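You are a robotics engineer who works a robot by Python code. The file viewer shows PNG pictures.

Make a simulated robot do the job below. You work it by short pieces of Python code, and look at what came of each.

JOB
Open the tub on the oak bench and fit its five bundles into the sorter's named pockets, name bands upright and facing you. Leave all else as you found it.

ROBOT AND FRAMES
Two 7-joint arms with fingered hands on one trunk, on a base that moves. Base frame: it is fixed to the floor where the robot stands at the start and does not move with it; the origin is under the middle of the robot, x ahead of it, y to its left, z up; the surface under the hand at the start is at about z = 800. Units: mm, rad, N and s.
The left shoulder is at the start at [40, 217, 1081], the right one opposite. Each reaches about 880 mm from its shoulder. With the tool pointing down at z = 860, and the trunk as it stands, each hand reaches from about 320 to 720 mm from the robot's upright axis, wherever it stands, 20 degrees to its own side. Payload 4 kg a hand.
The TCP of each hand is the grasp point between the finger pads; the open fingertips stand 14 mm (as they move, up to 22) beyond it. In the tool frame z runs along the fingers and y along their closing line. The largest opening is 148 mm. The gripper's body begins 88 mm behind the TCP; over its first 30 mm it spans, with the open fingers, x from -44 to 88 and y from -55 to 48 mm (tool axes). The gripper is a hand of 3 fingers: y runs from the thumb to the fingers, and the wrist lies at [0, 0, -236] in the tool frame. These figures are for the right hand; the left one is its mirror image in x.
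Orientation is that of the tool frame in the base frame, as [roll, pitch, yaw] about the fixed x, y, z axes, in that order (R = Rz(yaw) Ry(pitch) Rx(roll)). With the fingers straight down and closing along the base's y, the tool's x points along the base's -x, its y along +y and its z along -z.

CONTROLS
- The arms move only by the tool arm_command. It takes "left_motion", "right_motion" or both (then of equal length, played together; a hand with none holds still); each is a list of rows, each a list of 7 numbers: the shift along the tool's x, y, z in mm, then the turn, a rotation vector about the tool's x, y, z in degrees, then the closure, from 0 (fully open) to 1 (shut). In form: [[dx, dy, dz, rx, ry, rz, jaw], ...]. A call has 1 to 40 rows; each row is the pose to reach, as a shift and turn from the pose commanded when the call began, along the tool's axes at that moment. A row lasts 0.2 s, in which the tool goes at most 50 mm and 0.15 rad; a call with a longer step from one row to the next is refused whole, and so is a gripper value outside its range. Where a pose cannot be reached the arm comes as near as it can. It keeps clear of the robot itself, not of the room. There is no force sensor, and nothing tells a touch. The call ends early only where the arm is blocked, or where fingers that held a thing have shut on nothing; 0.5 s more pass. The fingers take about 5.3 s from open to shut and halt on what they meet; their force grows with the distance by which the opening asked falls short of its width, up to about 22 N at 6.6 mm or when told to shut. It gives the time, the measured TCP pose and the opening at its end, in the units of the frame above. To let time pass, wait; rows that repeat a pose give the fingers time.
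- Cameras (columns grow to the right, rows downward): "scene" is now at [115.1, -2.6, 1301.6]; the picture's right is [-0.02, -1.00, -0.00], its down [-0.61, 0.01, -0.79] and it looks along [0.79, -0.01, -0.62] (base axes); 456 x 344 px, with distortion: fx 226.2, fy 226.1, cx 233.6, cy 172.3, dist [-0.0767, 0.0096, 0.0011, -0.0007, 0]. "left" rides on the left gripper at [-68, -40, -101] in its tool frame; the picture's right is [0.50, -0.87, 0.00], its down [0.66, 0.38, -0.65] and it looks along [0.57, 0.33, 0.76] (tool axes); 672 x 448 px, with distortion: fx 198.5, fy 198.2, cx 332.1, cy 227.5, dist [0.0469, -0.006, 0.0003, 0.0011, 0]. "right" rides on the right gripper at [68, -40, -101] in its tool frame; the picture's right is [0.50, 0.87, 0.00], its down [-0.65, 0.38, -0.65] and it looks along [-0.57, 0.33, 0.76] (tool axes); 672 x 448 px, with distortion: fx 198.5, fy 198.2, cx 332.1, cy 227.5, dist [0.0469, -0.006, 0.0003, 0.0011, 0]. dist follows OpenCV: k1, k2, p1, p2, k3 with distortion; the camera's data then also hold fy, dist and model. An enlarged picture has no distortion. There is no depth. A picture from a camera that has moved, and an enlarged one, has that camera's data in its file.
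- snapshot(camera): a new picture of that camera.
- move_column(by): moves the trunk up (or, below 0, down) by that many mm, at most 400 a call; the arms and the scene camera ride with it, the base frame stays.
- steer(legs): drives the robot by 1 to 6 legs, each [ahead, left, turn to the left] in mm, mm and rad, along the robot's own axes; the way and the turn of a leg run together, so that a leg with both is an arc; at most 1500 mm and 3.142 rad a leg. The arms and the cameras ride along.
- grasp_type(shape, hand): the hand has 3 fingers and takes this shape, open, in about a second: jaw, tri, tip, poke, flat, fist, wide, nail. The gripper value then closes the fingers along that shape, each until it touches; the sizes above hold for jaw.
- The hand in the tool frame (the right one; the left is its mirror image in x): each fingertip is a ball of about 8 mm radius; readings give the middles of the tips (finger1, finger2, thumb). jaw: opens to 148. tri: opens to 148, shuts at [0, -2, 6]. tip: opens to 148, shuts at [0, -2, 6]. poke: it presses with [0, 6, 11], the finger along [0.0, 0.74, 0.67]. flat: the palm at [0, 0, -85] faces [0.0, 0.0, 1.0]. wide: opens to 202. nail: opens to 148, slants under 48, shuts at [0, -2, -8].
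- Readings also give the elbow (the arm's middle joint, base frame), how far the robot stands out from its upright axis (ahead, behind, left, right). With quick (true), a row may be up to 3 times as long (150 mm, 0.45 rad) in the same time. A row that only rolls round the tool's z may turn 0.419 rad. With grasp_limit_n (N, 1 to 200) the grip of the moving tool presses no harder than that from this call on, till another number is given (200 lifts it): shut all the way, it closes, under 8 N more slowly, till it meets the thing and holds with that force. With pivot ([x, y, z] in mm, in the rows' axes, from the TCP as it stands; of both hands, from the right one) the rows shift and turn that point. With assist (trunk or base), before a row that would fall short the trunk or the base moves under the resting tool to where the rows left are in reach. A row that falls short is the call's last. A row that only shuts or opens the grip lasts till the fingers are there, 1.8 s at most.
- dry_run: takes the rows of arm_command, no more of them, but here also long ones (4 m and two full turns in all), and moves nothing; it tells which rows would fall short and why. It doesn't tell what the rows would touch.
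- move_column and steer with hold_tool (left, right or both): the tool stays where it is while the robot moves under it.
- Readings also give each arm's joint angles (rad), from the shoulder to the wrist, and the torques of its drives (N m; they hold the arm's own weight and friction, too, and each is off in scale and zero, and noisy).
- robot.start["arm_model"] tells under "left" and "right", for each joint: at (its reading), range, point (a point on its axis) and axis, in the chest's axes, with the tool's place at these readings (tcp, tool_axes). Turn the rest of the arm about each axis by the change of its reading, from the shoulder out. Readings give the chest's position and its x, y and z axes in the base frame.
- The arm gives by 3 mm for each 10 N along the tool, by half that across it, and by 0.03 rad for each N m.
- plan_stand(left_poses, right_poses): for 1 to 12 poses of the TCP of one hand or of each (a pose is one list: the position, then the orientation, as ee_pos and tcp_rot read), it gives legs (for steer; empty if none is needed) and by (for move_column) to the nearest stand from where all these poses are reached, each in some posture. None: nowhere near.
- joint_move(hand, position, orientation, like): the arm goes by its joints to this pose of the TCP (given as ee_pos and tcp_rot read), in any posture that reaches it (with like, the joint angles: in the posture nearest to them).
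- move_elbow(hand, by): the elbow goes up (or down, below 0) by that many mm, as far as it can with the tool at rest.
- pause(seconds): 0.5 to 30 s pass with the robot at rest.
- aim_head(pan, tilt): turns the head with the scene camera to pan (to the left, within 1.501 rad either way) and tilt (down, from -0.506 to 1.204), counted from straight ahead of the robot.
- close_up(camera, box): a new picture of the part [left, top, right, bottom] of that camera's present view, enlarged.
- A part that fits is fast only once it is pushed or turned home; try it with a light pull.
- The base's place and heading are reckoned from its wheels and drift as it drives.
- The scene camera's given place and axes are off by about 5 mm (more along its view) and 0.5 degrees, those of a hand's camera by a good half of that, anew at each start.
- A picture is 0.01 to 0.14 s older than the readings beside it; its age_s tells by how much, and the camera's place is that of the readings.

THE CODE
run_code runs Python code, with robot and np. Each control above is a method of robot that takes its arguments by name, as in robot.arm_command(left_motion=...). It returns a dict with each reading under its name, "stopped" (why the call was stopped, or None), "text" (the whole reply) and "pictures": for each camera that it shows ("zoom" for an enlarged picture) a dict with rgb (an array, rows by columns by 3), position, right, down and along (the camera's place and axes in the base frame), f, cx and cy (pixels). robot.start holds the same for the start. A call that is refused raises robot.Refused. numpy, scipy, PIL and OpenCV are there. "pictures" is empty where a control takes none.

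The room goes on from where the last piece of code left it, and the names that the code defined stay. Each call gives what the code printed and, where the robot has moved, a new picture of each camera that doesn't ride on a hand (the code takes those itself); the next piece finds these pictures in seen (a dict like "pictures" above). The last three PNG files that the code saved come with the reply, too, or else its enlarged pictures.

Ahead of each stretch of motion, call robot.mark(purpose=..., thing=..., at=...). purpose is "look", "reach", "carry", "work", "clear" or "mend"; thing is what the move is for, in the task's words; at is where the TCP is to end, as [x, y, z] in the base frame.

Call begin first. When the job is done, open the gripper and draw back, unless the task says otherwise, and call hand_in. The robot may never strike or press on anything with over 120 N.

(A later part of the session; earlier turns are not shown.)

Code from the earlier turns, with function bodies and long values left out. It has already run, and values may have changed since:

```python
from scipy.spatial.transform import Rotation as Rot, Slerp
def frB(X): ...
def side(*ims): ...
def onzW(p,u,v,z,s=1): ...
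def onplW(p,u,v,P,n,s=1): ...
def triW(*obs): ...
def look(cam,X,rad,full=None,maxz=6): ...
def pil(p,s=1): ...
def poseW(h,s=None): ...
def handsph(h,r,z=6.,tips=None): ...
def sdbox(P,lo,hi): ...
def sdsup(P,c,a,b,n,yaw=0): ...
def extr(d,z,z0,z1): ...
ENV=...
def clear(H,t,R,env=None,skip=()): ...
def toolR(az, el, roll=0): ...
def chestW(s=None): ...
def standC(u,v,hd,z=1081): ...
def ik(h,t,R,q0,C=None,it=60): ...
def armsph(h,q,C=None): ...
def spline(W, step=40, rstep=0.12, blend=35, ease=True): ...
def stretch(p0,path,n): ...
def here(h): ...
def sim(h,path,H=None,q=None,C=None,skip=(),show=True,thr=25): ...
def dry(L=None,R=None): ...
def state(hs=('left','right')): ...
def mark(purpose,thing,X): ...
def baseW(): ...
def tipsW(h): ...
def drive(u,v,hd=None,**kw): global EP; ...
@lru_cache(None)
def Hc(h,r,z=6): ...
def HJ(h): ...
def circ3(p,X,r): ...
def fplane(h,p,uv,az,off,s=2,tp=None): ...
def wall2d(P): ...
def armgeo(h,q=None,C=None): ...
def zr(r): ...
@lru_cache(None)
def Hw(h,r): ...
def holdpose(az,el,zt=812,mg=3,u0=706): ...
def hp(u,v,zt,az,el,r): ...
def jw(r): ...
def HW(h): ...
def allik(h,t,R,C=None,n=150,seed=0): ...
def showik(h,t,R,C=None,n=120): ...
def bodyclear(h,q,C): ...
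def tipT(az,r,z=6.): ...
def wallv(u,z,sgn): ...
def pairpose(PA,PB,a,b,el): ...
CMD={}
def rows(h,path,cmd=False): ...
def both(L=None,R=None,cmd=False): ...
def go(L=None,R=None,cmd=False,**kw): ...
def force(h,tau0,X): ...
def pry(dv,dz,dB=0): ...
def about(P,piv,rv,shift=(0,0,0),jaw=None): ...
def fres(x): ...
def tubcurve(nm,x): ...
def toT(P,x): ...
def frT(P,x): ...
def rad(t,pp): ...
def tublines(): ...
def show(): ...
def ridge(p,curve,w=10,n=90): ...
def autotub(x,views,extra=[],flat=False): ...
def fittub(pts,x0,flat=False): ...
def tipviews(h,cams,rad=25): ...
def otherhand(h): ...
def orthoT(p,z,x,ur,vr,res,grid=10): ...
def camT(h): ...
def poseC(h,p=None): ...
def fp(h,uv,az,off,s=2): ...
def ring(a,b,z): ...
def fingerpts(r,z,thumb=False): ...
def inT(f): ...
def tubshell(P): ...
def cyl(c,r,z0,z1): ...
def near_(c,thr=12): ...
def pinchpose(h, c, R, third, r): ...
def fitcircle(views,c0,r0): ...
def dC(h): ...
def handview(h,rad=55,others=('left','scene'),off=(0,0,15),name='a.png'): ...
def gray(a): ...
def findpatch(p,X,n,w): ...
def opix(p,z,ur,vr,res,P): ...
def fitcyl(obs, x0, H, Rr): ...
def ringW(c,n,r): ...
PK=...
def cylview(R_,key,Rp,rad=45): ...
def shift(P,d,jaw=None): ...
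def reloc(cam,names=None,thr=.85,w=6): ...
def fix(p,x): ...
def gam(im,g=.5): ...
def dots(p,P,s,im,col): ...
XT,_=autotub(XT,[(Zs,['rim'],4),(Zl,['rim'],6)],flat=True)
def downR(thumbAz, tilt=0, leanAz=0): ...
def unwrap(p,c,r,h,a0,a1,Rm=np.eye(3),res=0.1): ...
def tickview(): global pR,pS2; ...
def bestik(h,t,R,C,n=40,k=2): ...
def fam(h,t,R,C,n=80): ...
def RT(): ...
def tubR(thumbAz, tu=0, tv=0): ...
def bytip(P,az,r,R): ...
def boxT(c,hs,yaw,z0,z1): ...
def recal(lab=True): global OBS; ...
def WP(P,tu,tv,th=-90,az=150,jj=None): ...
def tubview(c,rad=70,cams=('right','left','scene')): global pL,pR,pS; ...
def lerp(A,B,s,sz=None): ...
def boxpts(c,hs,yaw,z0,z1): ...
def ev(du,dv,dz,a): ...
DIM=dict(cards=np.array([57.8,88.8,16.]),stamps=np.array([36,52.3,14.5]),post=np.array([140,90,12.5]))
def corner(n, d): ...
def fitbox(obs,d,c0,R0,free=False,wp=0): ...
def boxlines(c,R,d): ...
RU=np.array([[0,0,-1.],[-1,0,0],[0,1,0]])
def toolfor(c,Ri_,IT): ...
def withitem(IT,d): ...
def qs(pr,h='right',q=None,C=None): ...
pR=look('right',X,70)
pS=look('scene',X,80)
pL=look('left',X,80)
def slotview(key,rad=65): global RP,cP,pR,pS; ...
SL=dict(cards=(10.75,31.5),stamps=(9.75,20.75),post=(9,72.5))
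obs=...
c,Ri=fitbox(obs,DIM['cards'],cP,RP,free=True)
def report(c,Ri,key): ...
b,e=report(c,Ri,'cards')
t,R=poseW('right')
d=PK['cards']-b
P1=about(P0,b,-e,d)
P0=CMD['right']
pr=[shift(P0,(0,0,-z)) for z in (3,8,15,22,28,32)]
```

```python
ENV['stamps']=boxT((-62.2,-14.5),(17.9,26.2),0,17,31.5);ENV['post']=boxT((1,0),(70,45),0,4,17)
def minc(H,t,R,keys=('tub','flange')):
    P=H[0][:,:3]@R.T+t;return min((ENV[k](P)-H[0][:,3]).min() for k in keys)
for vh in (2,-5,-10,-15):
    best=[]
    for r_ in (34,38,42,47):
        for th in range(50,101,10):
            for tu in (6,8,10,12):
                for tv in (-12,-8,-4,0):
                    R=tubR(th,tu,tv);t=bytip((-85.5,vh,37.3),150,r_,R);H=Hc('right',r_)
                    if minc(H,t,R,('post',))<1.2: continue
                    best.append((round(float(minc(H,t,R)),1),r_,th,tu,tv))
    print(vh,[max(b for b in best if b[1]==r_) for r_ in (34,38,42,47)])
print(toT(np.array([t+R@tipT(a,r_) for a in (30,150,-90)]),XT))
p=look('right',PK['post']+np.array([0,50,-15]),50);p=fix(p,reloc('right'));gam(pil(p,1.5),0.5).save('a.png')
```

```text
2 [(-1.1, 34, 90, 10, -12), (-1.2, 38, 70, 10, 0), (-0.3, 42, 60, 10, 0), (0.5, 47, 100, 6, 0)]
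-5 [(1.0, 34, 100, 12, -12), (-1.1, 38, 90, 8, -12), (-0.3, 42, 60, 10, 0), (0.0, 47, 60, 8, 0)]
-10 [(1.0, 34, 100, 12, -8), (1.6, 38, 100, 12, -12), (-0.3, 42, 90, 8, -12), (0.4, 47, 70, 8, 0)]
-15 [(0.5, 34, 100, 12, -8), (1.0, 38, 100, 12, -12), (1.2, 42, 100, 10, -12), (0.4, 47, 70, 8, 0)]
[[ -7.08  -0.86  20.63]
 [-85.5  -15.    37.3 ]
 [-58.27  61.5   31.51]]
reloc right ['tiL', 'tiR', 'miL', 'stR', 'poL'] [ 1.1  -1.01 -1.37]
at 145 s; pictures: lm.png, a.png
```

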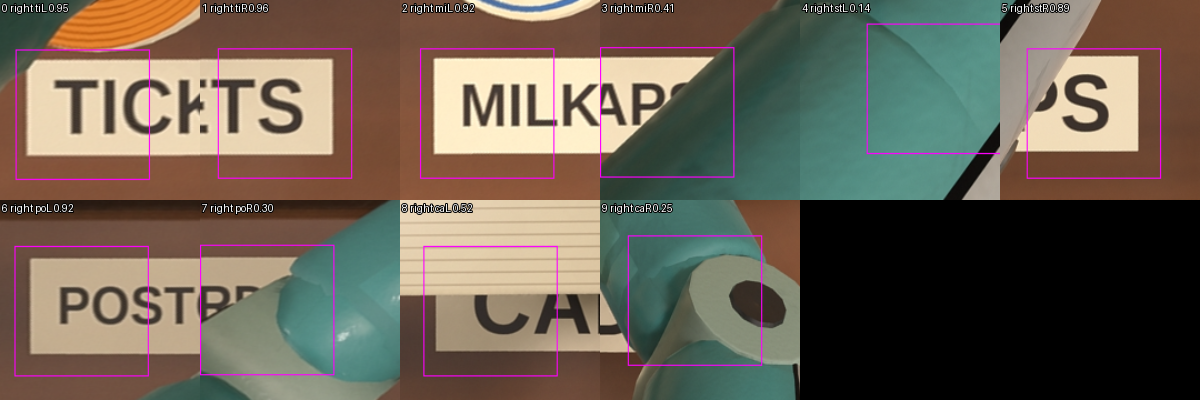

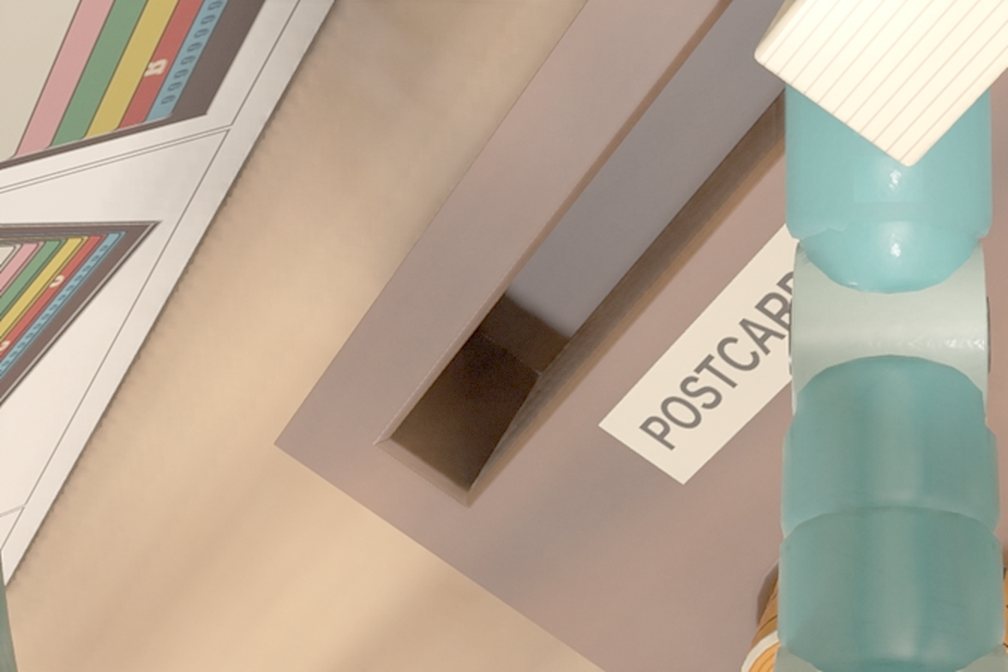

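```python
a=onzW(p,470,489,834.3,1.5);print(a,onzW(p,469,506,835.8,1.5),onzW(p,372,443,835.8,1.5),onplW(p,541,374,a,np.array([0,1,0.]),1.5))
P0=CMD['right'];mark('clear','cards bundle',P0[0]+np.array([-15,0,55]))
r=go(R=[shift(P0,(0,0,1.5),jw(48))]*2,cmd=True)
slotview('cards',60)
```

```text
[ 553.35 -694.01  834.3 ] [ 551.83 -692.21  835.8 ] [ 570.99 -691.26  835.8 ] [ 553.39 -694.01  808.63]
right miss [1.86 0.21 1.46] [-0.36 -0.04 -0.22]
right W [ 574.45 -897.45  896.6 ] z [ 0.34  0.02 -0.94] gap 74.5 [[34.3, 24.2, 4.7], [-34.5, 22.5, 5.5], [0.0, -48.1, 5.8]] q [1.435, 1.894, -1.686, 1.066, -1.567, 1.272, -0.927] tau [-0.76, 4.1, 4.65, -1.56, 0.1, 0.33, 0.02]
reloc right ['tiL', 'tiR', 'miL', 'poL'] [-0.86 -1.28 -0.56]
reloc scene ['tiL', 'tiR', 'miL', 'miR', 'stL', 'stR', 'poL', 'poR', 'caL', 'caR'] [-0.03  0.03  0.08]
pred [ 561.8  -899.55  852.14] [-0.24  0.25  0.02]
at 146 s; pictures: scene, a.png, b.png, c.png
```

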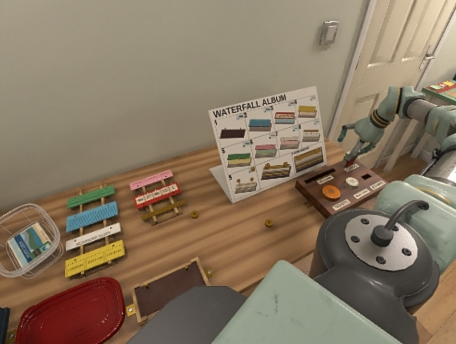

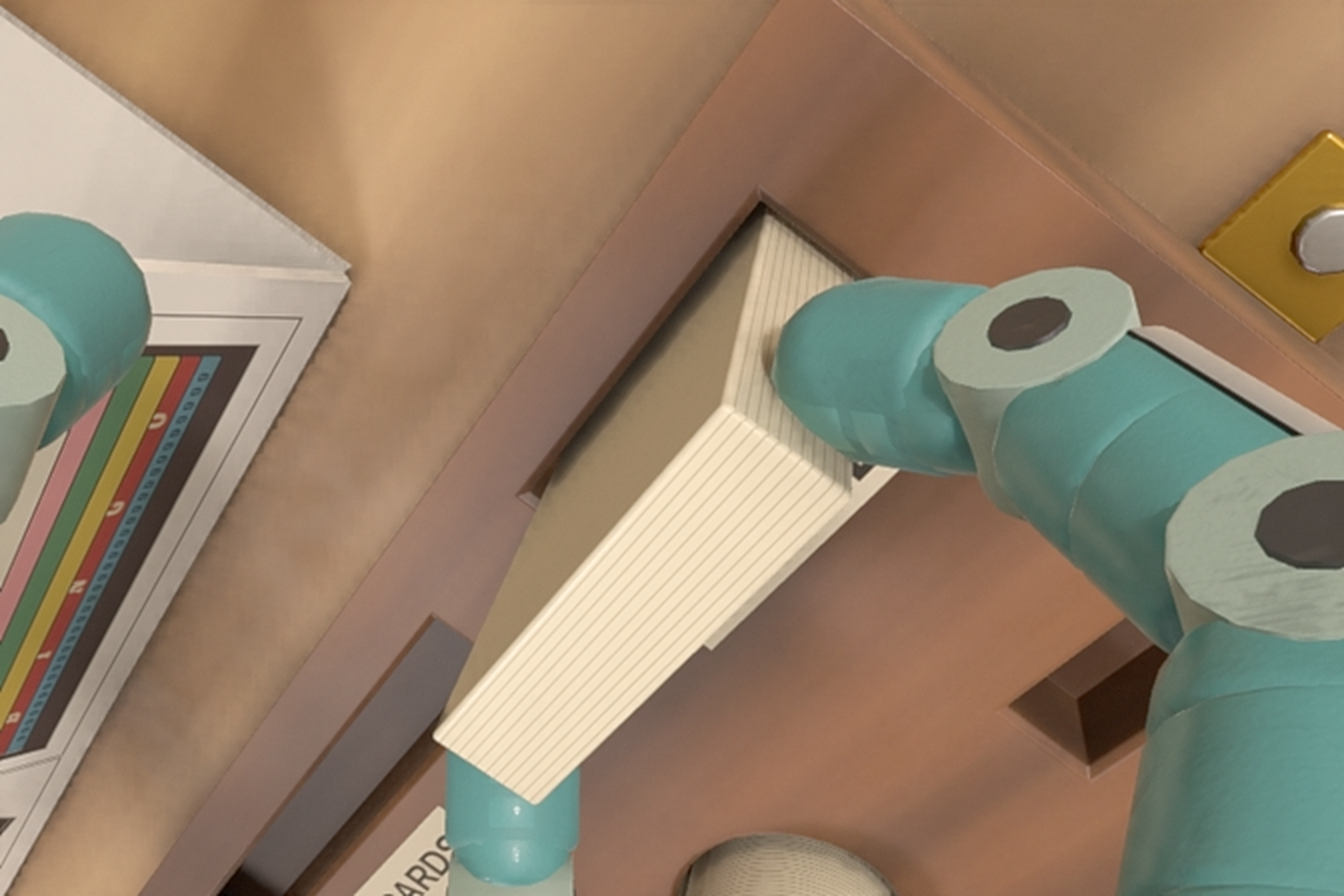

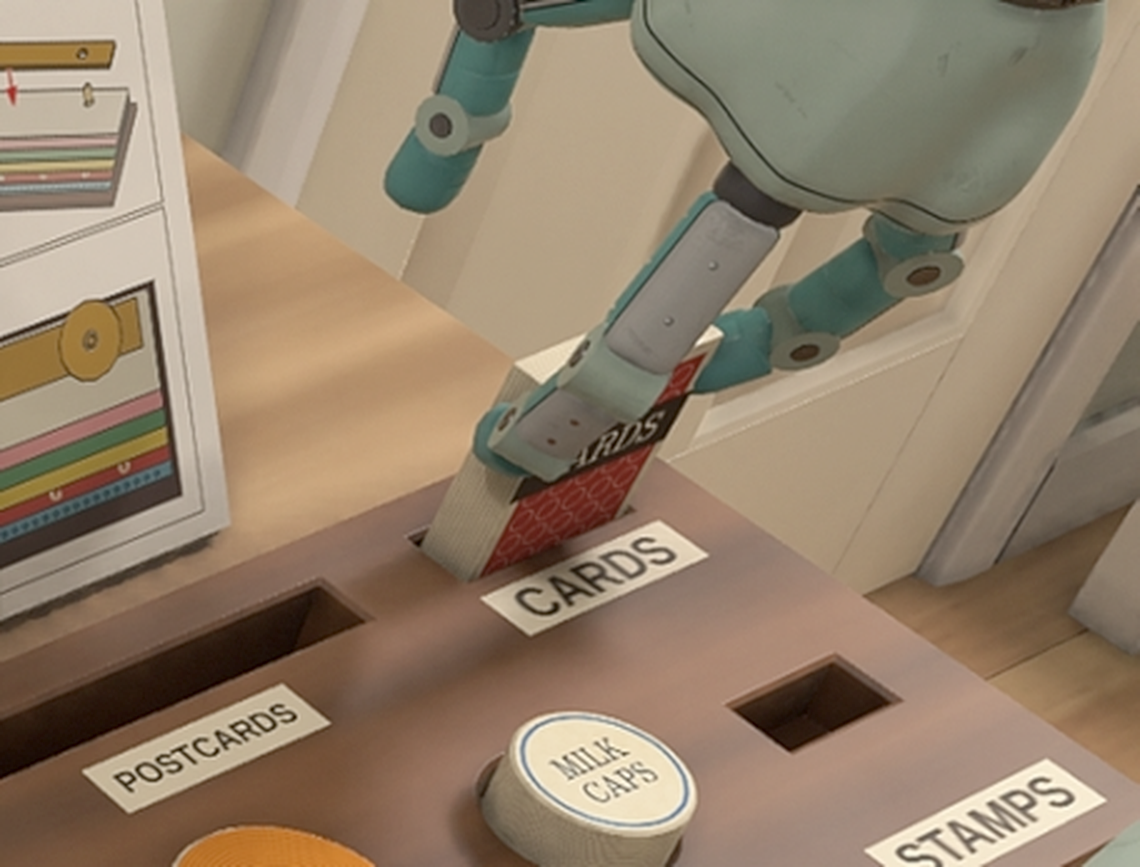

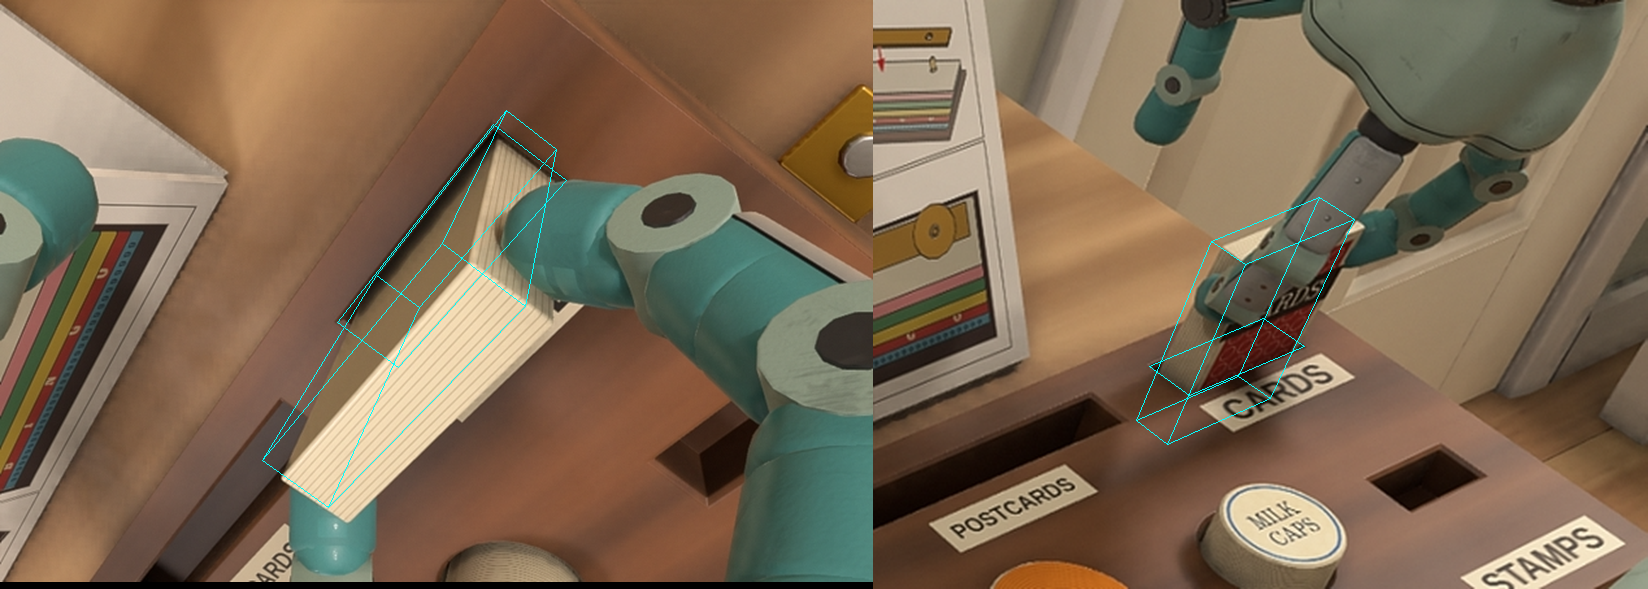

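```python
import time
time.sleep(1.0)
r_=robot.snapshot(camera='right');print(r_.get('time_s'),r_.get('right_fingertips'),r_.get('right_finger_gap'))
slotview('cards',60)
```

```text
None None None
reloc right ['tiL', 'tiR', 'miL', 'poL'] [-0.86 -1.28 -0.56]
reloc scene ['tiL', 'tiR', 'miL', 'miR', 'stL', 'stR', 'poL', 'poR', 'caL', 'caR'] [-0.03  0.03  0.08]
pred [ 561.8  -899.55  852.14] [-0.24  0.25  0.02]
at 146 s; pictures: a.png, b.png, c.png
```

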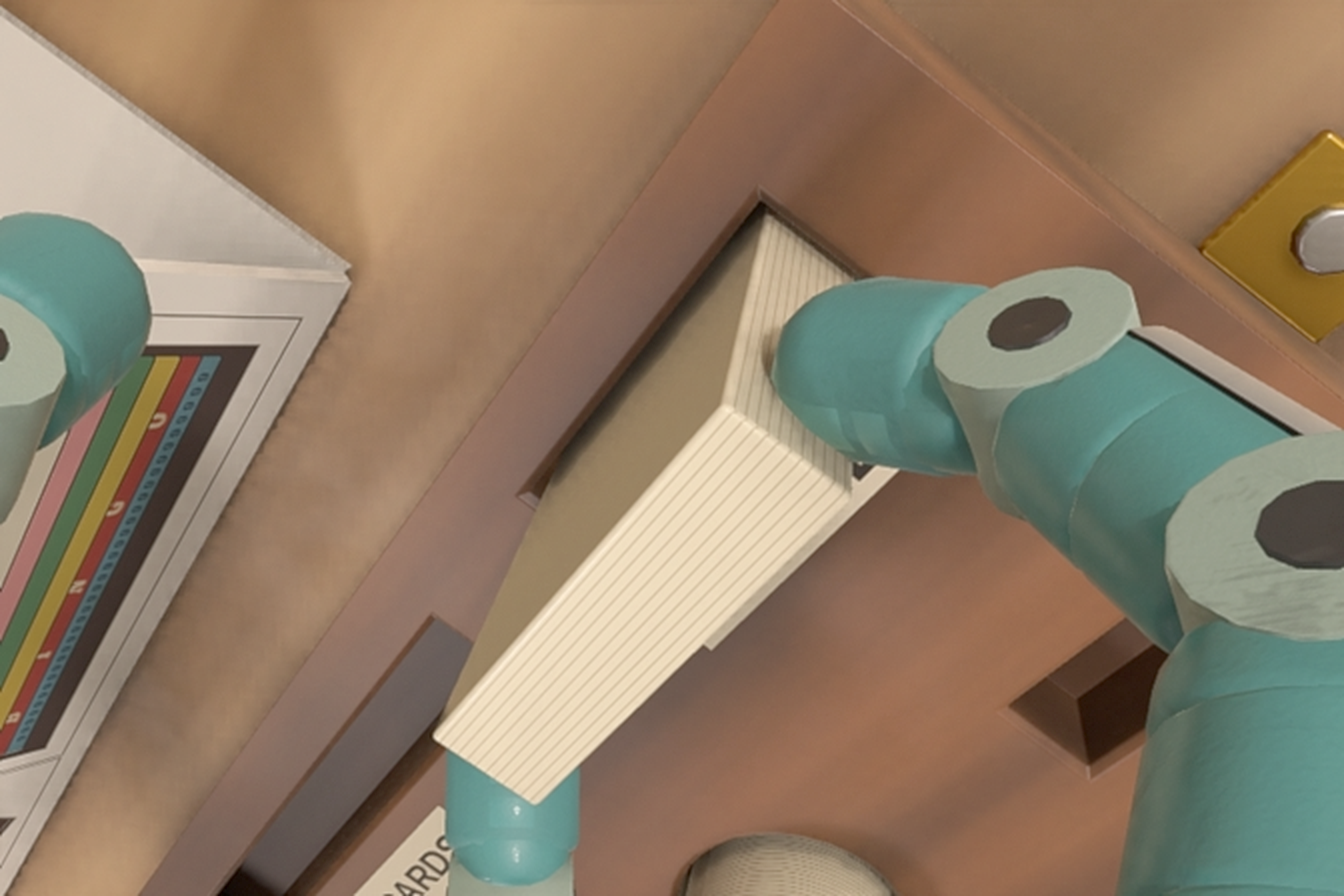

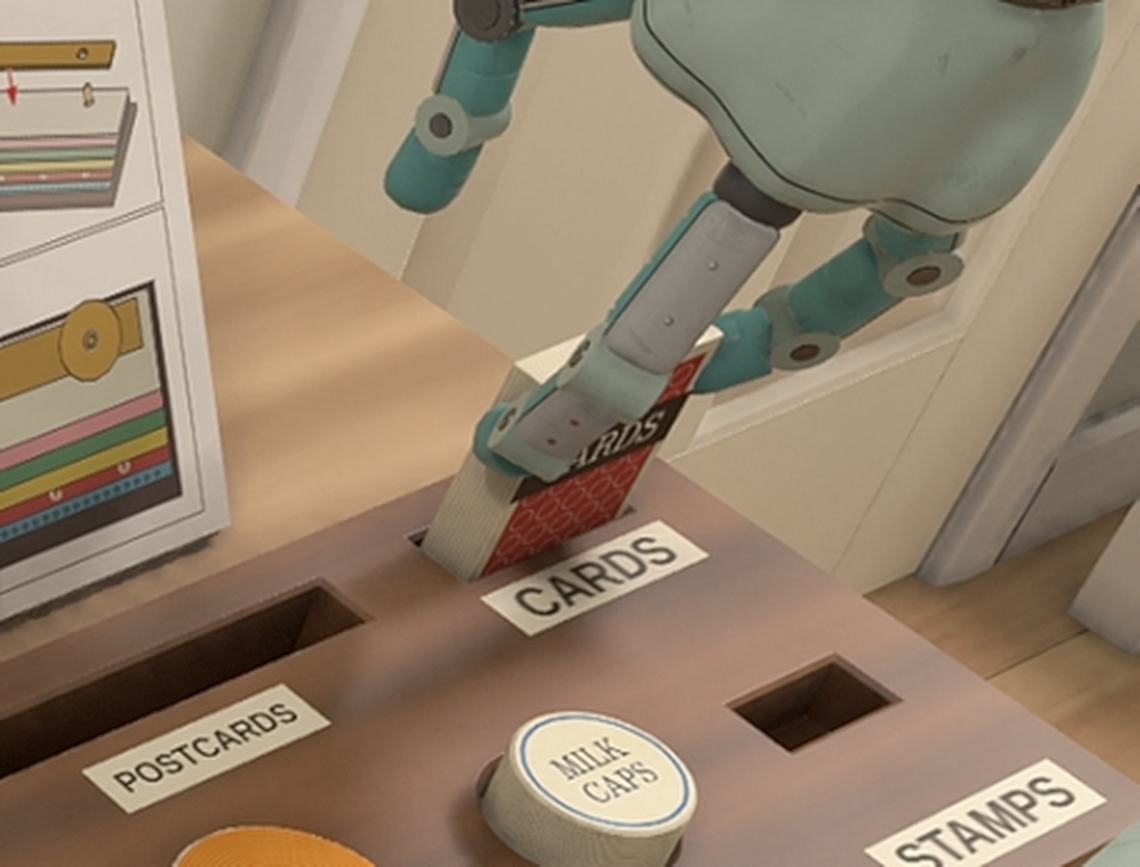

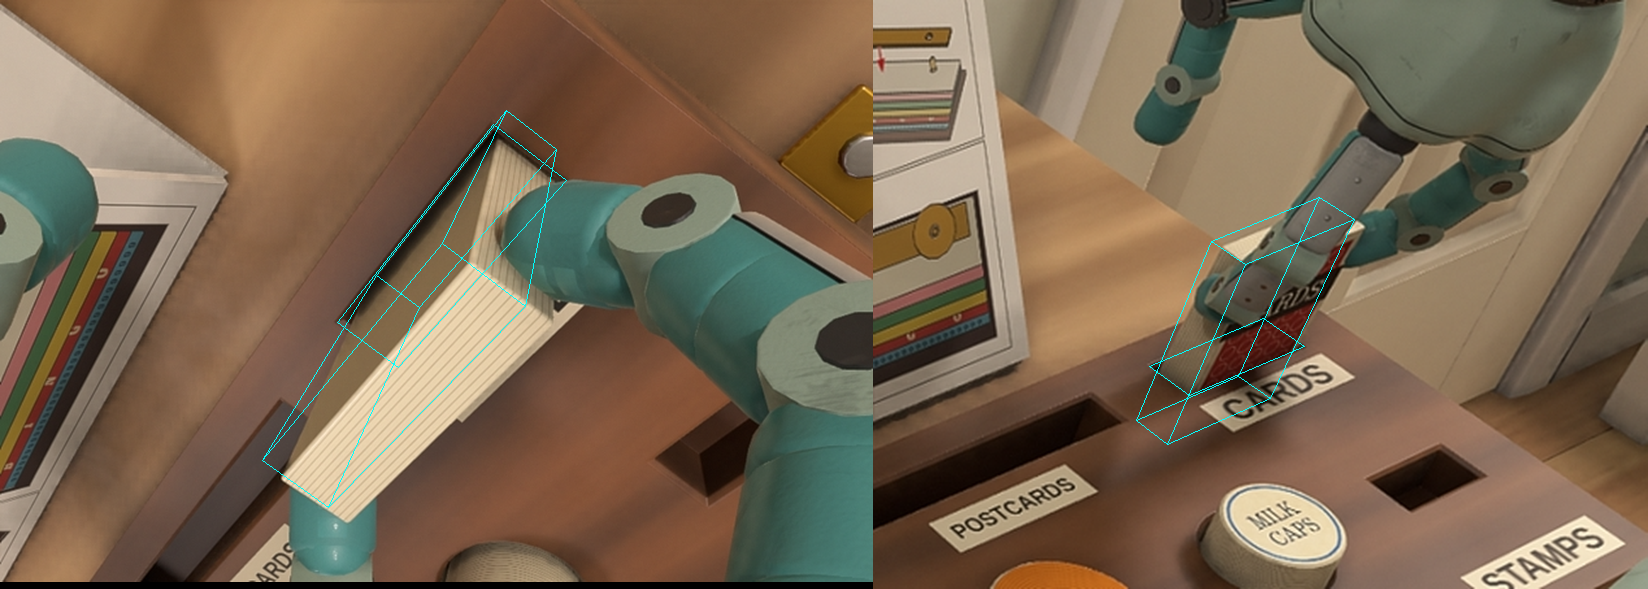

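```python
P0=CMD['right']
r=go(R=[shift(P0,(3,0,0.5),jw(60))]*3,cmd=True)
slotview('cards',65)
```

```text
right miss [ 1.87 -0.69  1.06] [-0.13 -0.09 -0.22]
right W [ 577.46 -898.35  896.7 ] z [ 0.34  0.02 -0.94] gap 101.2 [[50.1, 30.7, 6.1], [-49.8, 30.3, 6.2], [0.3, -60.2, 5.9]] q [1.433, 1.887, -1.684, 1.058, -1.566, 1.276, -0.927] tau [0.19, 2.61, 5.43, -1.87, 0.2, 0.04, -0.08]
reloc right ['tiL', 'tiR', 'miL', 'poL', 'caR'] [ 0.39 -2.65  0.92]
reloc scene ['tiL', 'tiR', 'miL', 'miR', 'stL', 'stR', 'poL', 'poR', 'caL', 'caR'] [ 0.07 -0.11  0.08]
pred [ 564.85 -900.27  852.22] [-0.01  0.2   0.02]
at 147 s; pictures: scene, a.png, b.png, c.png
```

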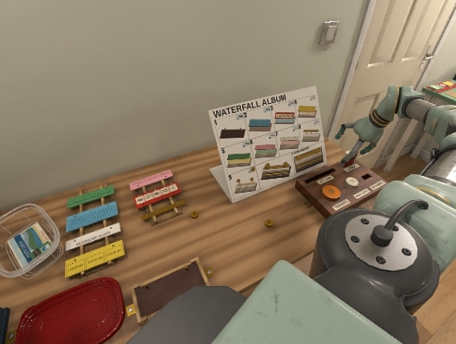

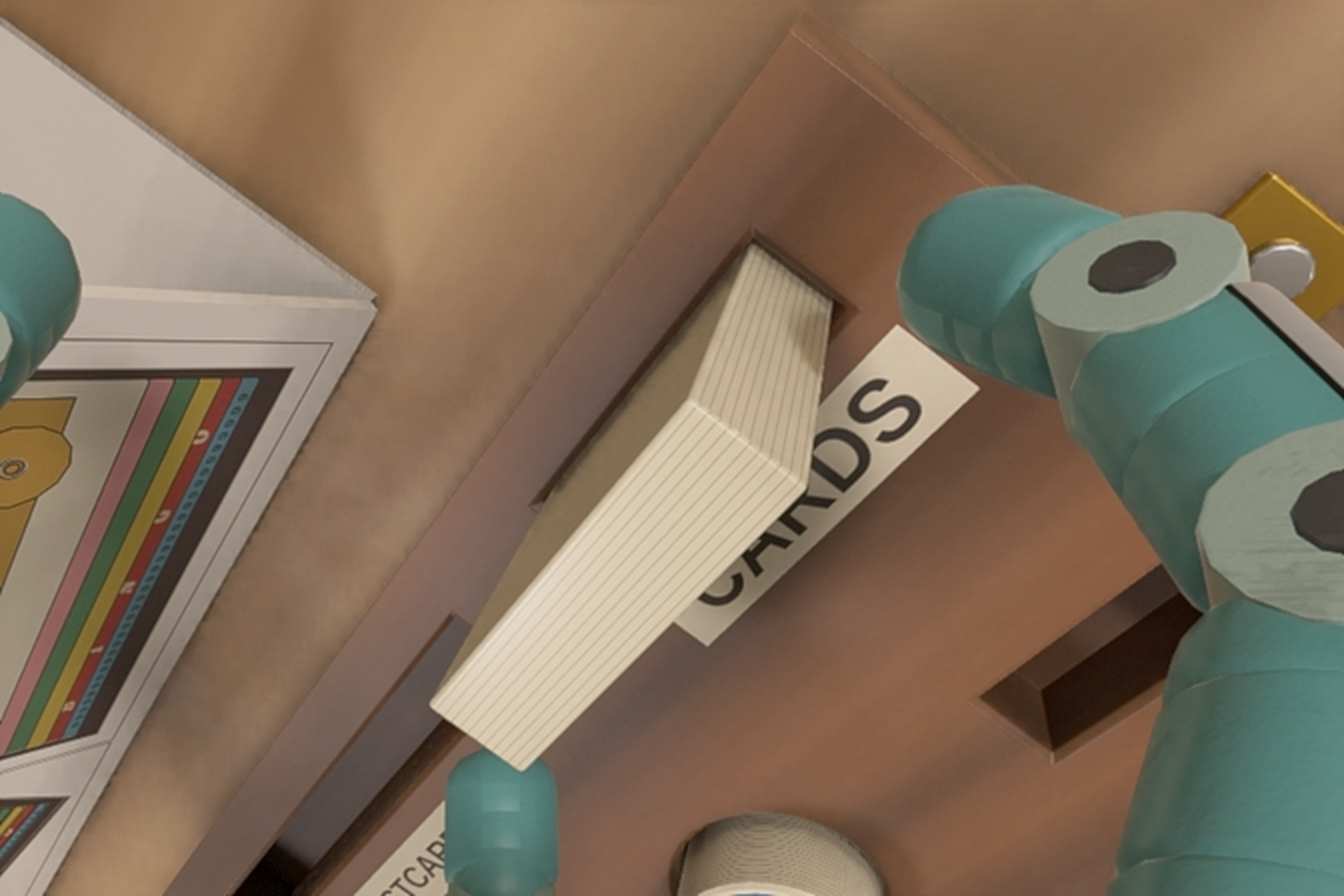

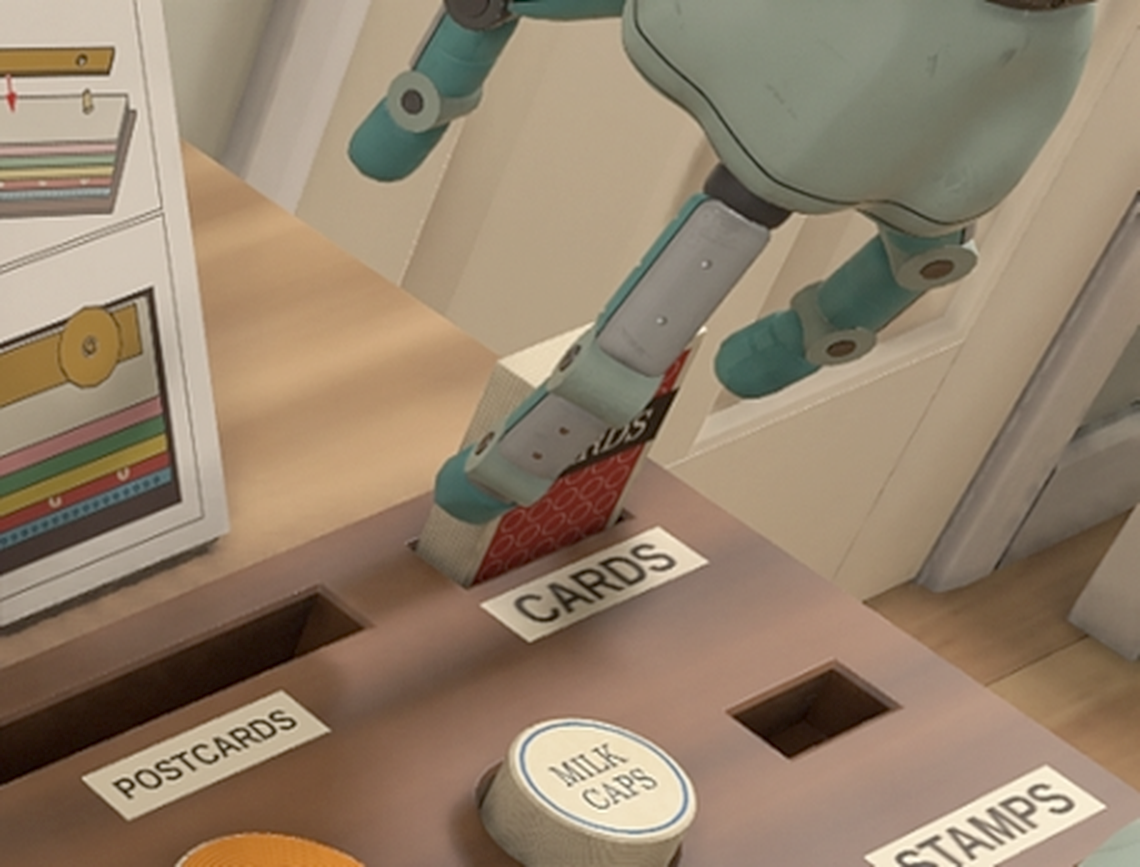

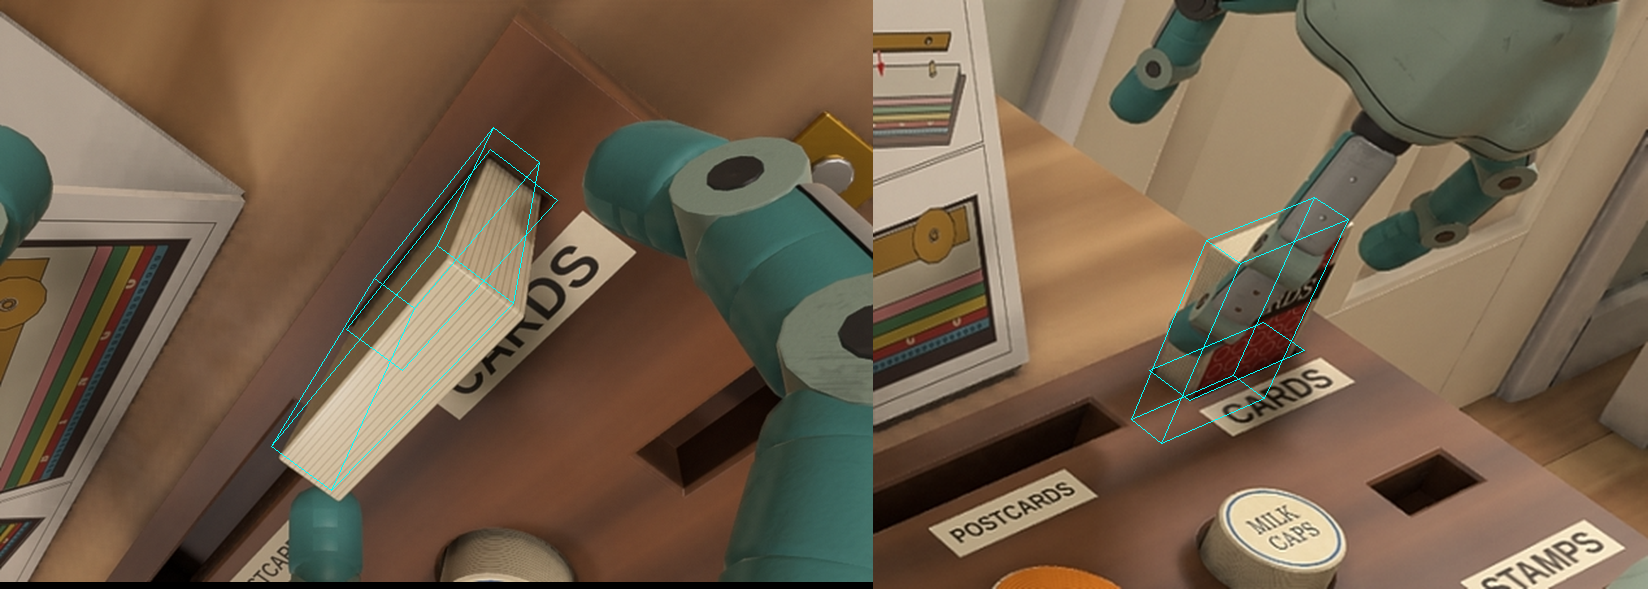

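```python
print(triW((pR,429,705,2),(pS,497,361,2.5)),triW((pR,807,488,2),(pS,707,326,2.5)))
ENV['cardsS']=lambda P:sdbox(P,np.array([553,-928.5,800.]),np.array([570,-870.5,897.5]))
rr=37;j=jw(37)
v2=8;dv=v2-baseW()[0][1]
C2=standC(101,v2,20.7,1159)
hook=[WP((-80,-9,108),12,-11,98),WP((-81,-9,75),12,-11,98),WP((-83.5,-9,50),12,-11,98),WP((-85.3,-9,37.3),12,-11,98),WP((-76,-13,34.5),9,-9,95),WP((-67,-17,33),6,-6,92)]
P0=here('right');Pe=shift(hook[0],(0,-dv,0))
Wr=[P0,shift(P0,(-14,3,55)),(np.array([540,-600,975.]),downR(35,12,30),P0[2]),(np.array([605,-290,960.]),downR(90,6,120),P0[2]),(Pe[0],Pe[1],P0[2])]
pr=spline(Wr,step=48,rstep=0.13,blend=45)
pr=[(p[0],p[1],p[2] if i<5 else j) for i,p in enumerate(pr)]
q=sim('right',pr,HW('right'),thr=50);dry(R=pr)
for h_ in hook:
    print(toT(np.array([h_[0]+h_[1]@tipT(a,rr) for a in (30,150,-90)]),XT).round(1).tolist(),near_(clear(Hc('right',rr),h_[0],h_[1]),8),np.linalg.norm(h_[0]-236*h_[1][:,2]-C2[0]-C2[1]@np.array([40,-217,0])).round())
q=sim('right',hook,Hc('right',rr),q=q,C=C2,thr=-9)
for vp in (-8,-11,-14):
  for tv in (0,-3):
    Rg=tubR(90,0,tv);tg=pinchpose('right',frT(np.array([-43,vp,25.7]),XT),Rg,-90,26.5)
    print(vp,tv,near_(clear(Hc('right',rr),tg,Rg,skip=('stamps',)),8))
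for v0,z in ((-200,1159),(-180,1159),(-180,1080),(-150,1050)):
    C3=standC(101,v0,20.7,z);R=toolR(0,0,0);t=pinchpose('right',np.array([479.5,-909.3,860]),R,-90,26.5)
    print(v0,z,np.linalg.norm(t-236*R[:,2]-C3[0]-C3[1]@np.array([40,-217,0])).round(),fam('right',t,R,C3))
```

```text
(array([ 569.95, -870.57,  896.76]), [0.2, 0.2]) (array([ 554.75, -928.2 ,  897.36]), [0.2, 0.2])
right 21 rows; err 0.2 q [ 1.47  0.22 -1.38  0.86 -2.2   2.11 -1.85] margin [1.5  0.52 0.88 0.31 0.55 0.65 1.15] maxdq 0.29 {'cardsS': (16.0, 'f02', 0)}
dry: every row is in reach
right fingertips at the last pose, as now bent (base frame): [[670.0, -316.0, 890.0], [571.0, -340.0, 909.0], [603.0, -242.0, 919.0]]
[[-17.7, 1.0, 96.6], [-80.0, -9.0, 108.0], [-55.3, 49.8, 114.3]] {} 605.0
[[-18.7, 1.0, 63.6], [-81.0, -9.0, 75.0], [-56.3, 49.8, 81.3]] {} 606.0
[[-21.2, 1.0, 38.6], [-83.5, -9.0, 50.0], [-58.8, 49.8, 56.3]] {'tub': (6.2, 'f22')} 606.0
[[-23.0, 1.0, 25.9], [-85.3, -9.0, 37.3], [-60.6, 49.8, 43.6]] {'flange': (7.7, 'f21'), 'tub': (1.4, 'f11'), 'post': (0.9, 'f02'), 'stamps': (-0.2, 'f12')} 606.0
[[-12.9, -6.7, 25.4], [-76.0, -13.0, 34.5], [-48.5, 44.7, 39.3]] {'tub': (5.8, 'f22'), 'post': (0.4, 'f02'), 'stamps': (-5.0, 'f12')} 605.0
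[[-3.3, -14.4, 26.6], [-67.0, -17.0, 33.0], [-36.8, 39.4, 35.8]] {'post': (1.6, 'f02'), 'stamps': (-6.5, 'f12')} 603.0
right 6 rows; err 0.1 q [ 1.34  0.21 -1.37  0.89 -2.31  1.92 -1.64] margin [1.5  0.61 1.18 0.82 0.55 0.76 1.15] maxdq 0.09 {}
-8 0 {'flange': (3.5, 'f21'), 'tub': (-1.5, 'f21'), 'post': (0.7, 'f02')}
-8 -3 {'flange': (7.1, 'f21'), 'tub': (1.4, 'f21'), 'post': (0.4, 'f02')}
-11 0 {'flange': (6.4, 'f21'), 'tub': (1.2, 'f21'), 'post': (0.7, 'f02')}
-11 -3 {'tub': (3.0, 'f11'), 'post': (0.4, 'f02')}
-14 0 {'tub': (3.1, 'f11'), 'post': (0.7, 'f02')}
-14 -3 {'tub': (2.6, 'f11'), 'post': (0.4, 'f02')}
-200 1159 594.0 [(0.11, array([ 2.14,  2.45, -2.24,  1.01, -0.21,  1.13, -2.44]), array([ 104., -699., 1001.])), (0.07, array([ 1.97,  2.33, -2.5 ,  1.  ,  0.24,  1.22, -2.71]), array([ 119., -722., 1043.]))]
-180 1159 611.0 [(0.16, array([ 2.18,  2.4 , -2.24,  0.85, -0.27,  1.24, -2.43]), array([ 127., -686.,  999.])), (0.09, array([ 2.36,  2.48, -1.94,  0.85, -0.79,  1.28, -2.22]), array([ 134., -665.,  960.]))]
-180 1080 579.0 [(0.15, array([ 1.92,  2.42, -2.11,  1.12, -0.08,  1.06, -2.34]), array([  90., -697.,  979.])), (0.06, array([ 2.18,  2.51, -1.84,  1.12, -0.71,  1.1 , -1.99]), array([  95., -673.,  915.]))]
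-150 1050 597.0 [(0.22, array([ 1.88,  2.35, -2.05,  0.98, -0.13,  1.16, -2.29]), array([ 109., -679.,  965.])), (0.15, array([ 2.12,  2.41, -1.81,  0.98, -0.67,  1.18, -2.01]), array([ 113., -663.,  914.]))]
at 147 s; pictures: scene
```

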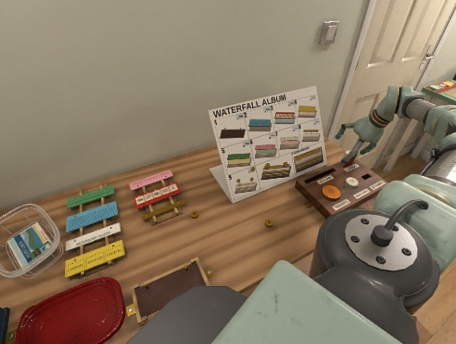

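```python
mark('reach','stamps bundle',hook[3][0])
r=go(R=pr)
if not r['stopped']: drive(101.5,v2)
recal();state()
tubview((-55,-10,40),80)
side(*[orthoT(p,31.5,XT,(-110,-20),(-60,40),0.18,10) for p in (pR,pL,pS)]).save('c.png')
```

```text
right miss [-5.1   2.97 -1.15] [-0.12 -0.03  0.13]
right W [680.46 -66.16 910.9 ] z [-0.27  0.08 -0.96] gap 59.1 [[32.4, 18.3, 5.8], [-32.2, 18.6, 6.0], [0.1, -37.5, 6.7]] q [1.492, 0.251, -1.449, 0.951, -2.103, 2.046, -1.763] tau [23.26, -0.06, 4.95, -0.55, 0.29, 0.32, -0.08]
stopped None base [102.61   4.11] 20.89481656934418 t 154.7
['gL', 'gR', 'bL', 'bR', 'wL', 'wR', 'yL', 'yR', 'rL', 'tiL', 'tiR', 'miL', 'miR', 'stL', 'stR', 'poL', 'poR', 'caL']
rms 0.4 worst [(72, 'tabroot', 'right', 1.1), (43, 'gL', 'right', 1.1), (56, 'sT', 'right', 1.1), (28, 'sT', 'right', 1.0)] epoch 6 [-0.08 -0.54  0.31]
scene [-0.11 -1.31 -5.82  0.51 -0.27 -0.09] sd [0.6  0.88 0.48 0.07 0.06 0.03]
left [-2.16  3.41  6.81  0.18  0.1   0.28] sd [0.59 0.52 0.54 0.13 0.15 0.11]
right [-0.1  -3.51 -0.65  0.07  0.12  0.32] sd [0.51 0.52 0.52 0.08 0.1  0.11]
FD [ 66.99 -48.79   8.48  78.56 -17.08   8.08] [0.23 0.32 0.1  0.48 0.36 0.81 0.19 0.54 0.56 0.13 0.1  0.21 0.38 0.13]
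(array([102.94,   8.03]), np.float64(0.3643816539182418))
left W [ 500.52  311.51 1029.5 ] z [ 0.67 -0.55 -0.5 ] gap 106.3 [[-52.5, 30.6, 6.8], [54.1, 30.7, 4.9], [-0.3, -62.1, 5.6]] q [1.332, 1.166, -1.311, 2.22, -1.787, 0.703, -1.424] tau [11.43, 1.48, 7.88, 1.15, -0.18, -0.43, 0.12]
right W [680.09 139.91 911.5 ] z [-0.27  0.08 -0.96] gap 59.1 [[32.4, 18.3, 5.8], [-32.2, 18.6, 6.0], [0.1, -37.5, 6.7]] q [1.492, 0.251, -1.45, 0.948, -2.103, 2.046, -1.763] tau [23.58, 1.16, 5.55, 0.56, 0.17, 0.34, 0.06]
tips T [[-20.9, 6.6, 96.2], [-83.6, -3.7, 107.6], [-58.9, 55.9, 113.0]] dC [ 0.72 -0.16 -0.66]
at 155 s; pictures: scene, a.png, b.png, c.png
```

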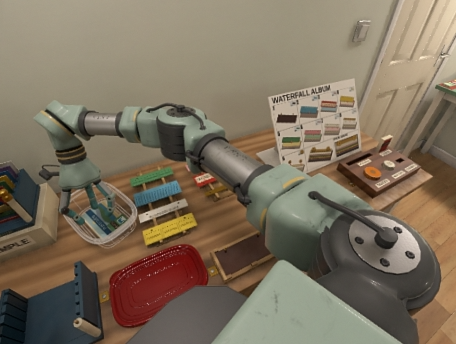

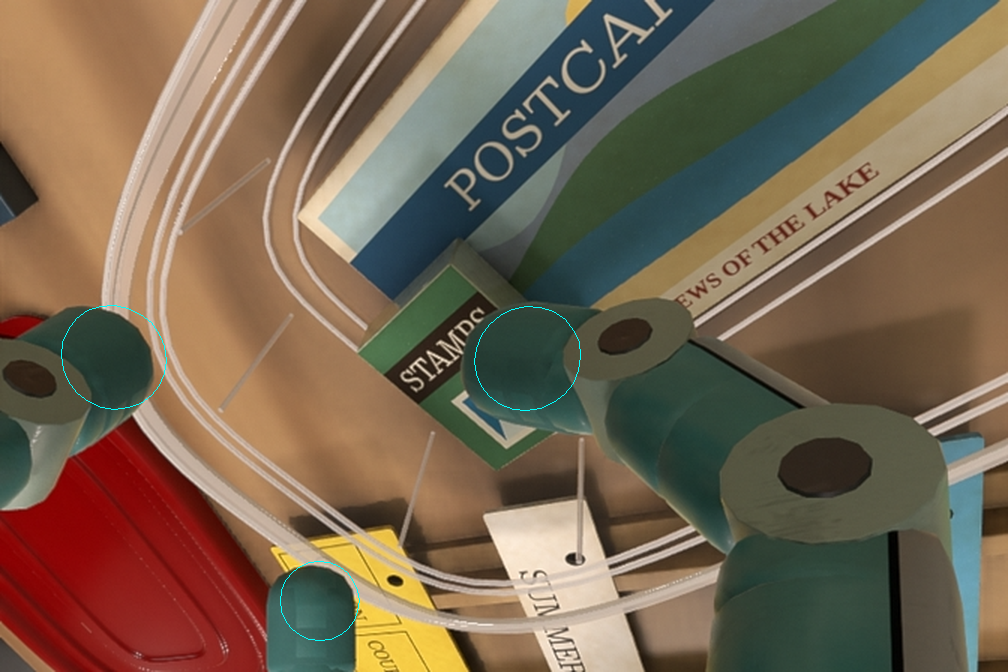

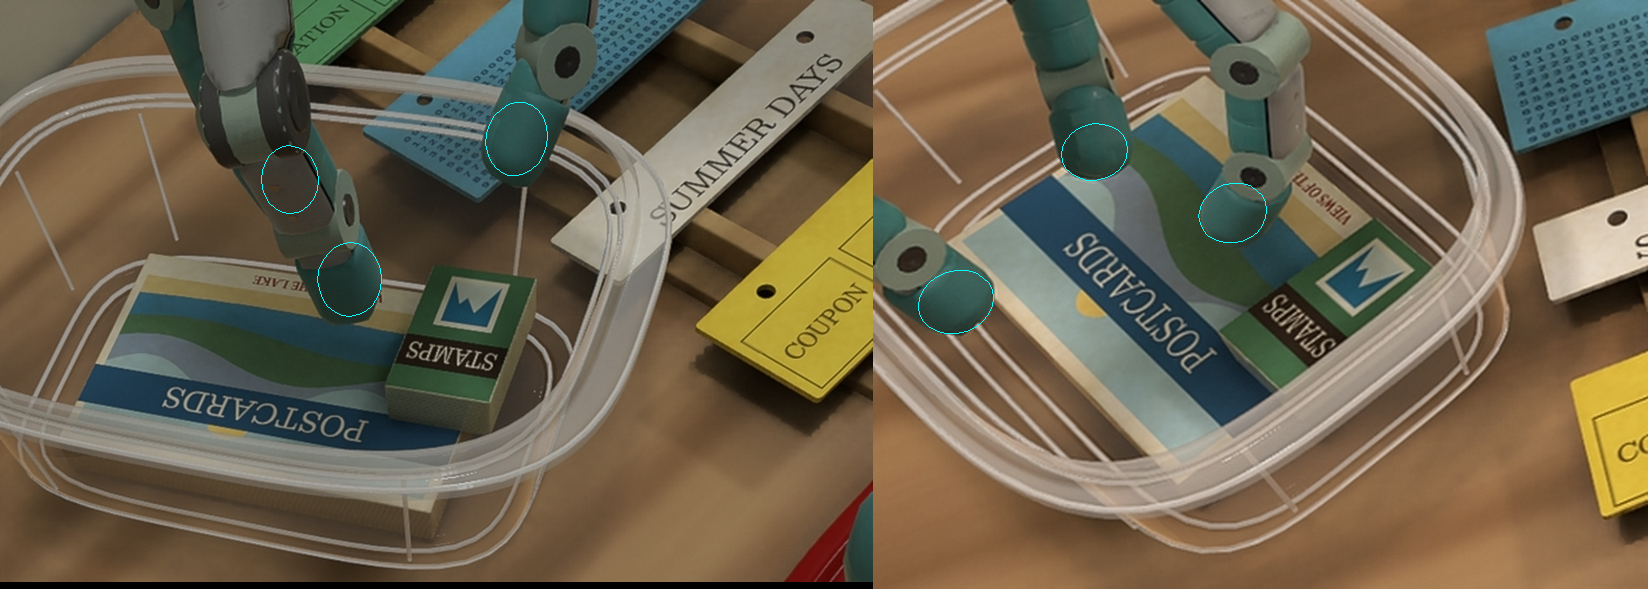

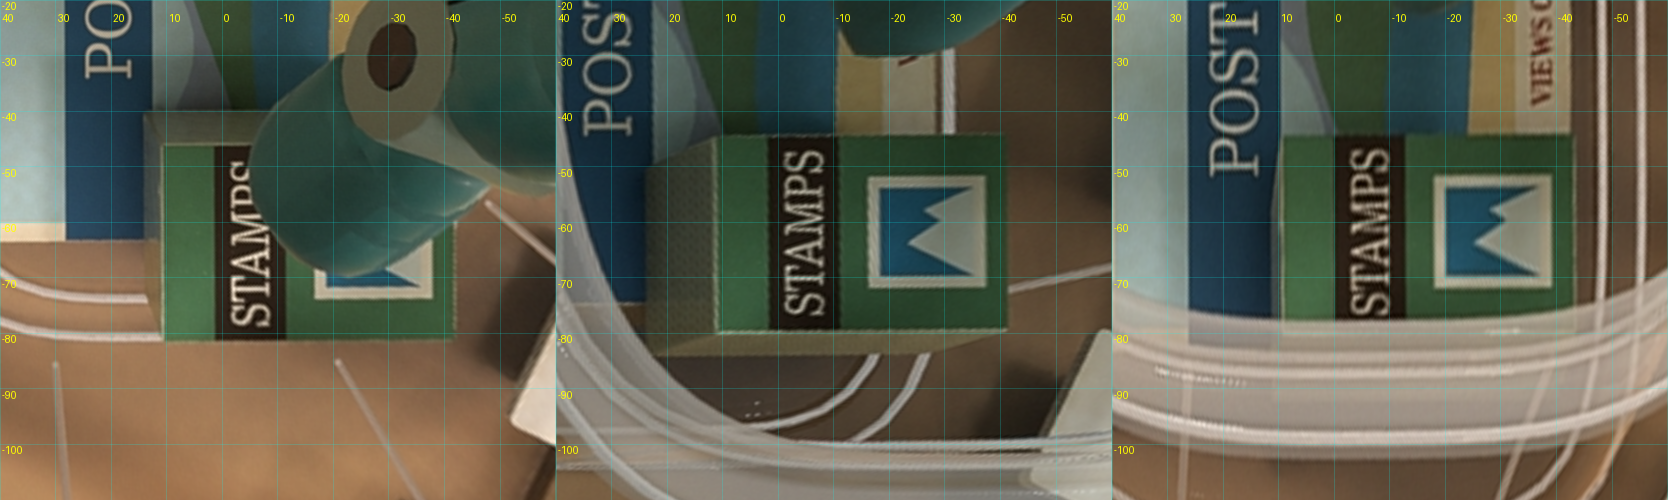

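```python
ENV['stamps']=boxT((-62.6,-15.4),(17.7,26.1),0,17,32)
rr=37.3
t,R=poseW('right');CMD['right']=(t-np.array([-5.1,3,-1.15]),R,j)
m=np.array([-1.5,0.8,-1.5])
pr=spline([CMD['right'],WP(np.array([-81,-10.5,78])-m,12,-11,98),WP(np.array([-83.5,-10,49])-m,12,-11,98)+(0.6,)],step=26,blend=15)
r=go(R=pr,cmd=True)
tubview((-58,-5,38),70)
def missT():
    P=CMD['right'];return RT().T@(tipsW('right')-np.array([P[0]+P[1]@tipT(a,rr) for a in (30,150,-90)])).mean(0)
print(missT())
```

```text
right miss [-5.07  1.92 -0.44] [-0.12 -0.03 -0.01]
right W [679.58 136.19 854.1 ] z [-0.27  0.08 -0.96] gap 59.1 [[32.4, 18.3, 5.8], [-32.2, 18.6, 6.0], [0.1, -37.5, 6.7]] q [1.398, 0.243, -1.452, 0.92, -2.108, 1.941, -1.749] tau [22.55, 0.42, 5.48, 0.47, 0.21, 0.22, 0.02]
tips T [[-22.9, 3.5, 38.8], [-85.7, -6.9, 50.1], [-61.0, 52.7, 55.7]] dC [-1.32  0.16 -0.21]
[-3.74  4.11 -0.57]
at 156 s; pictures: scene, a.png, b.png
```

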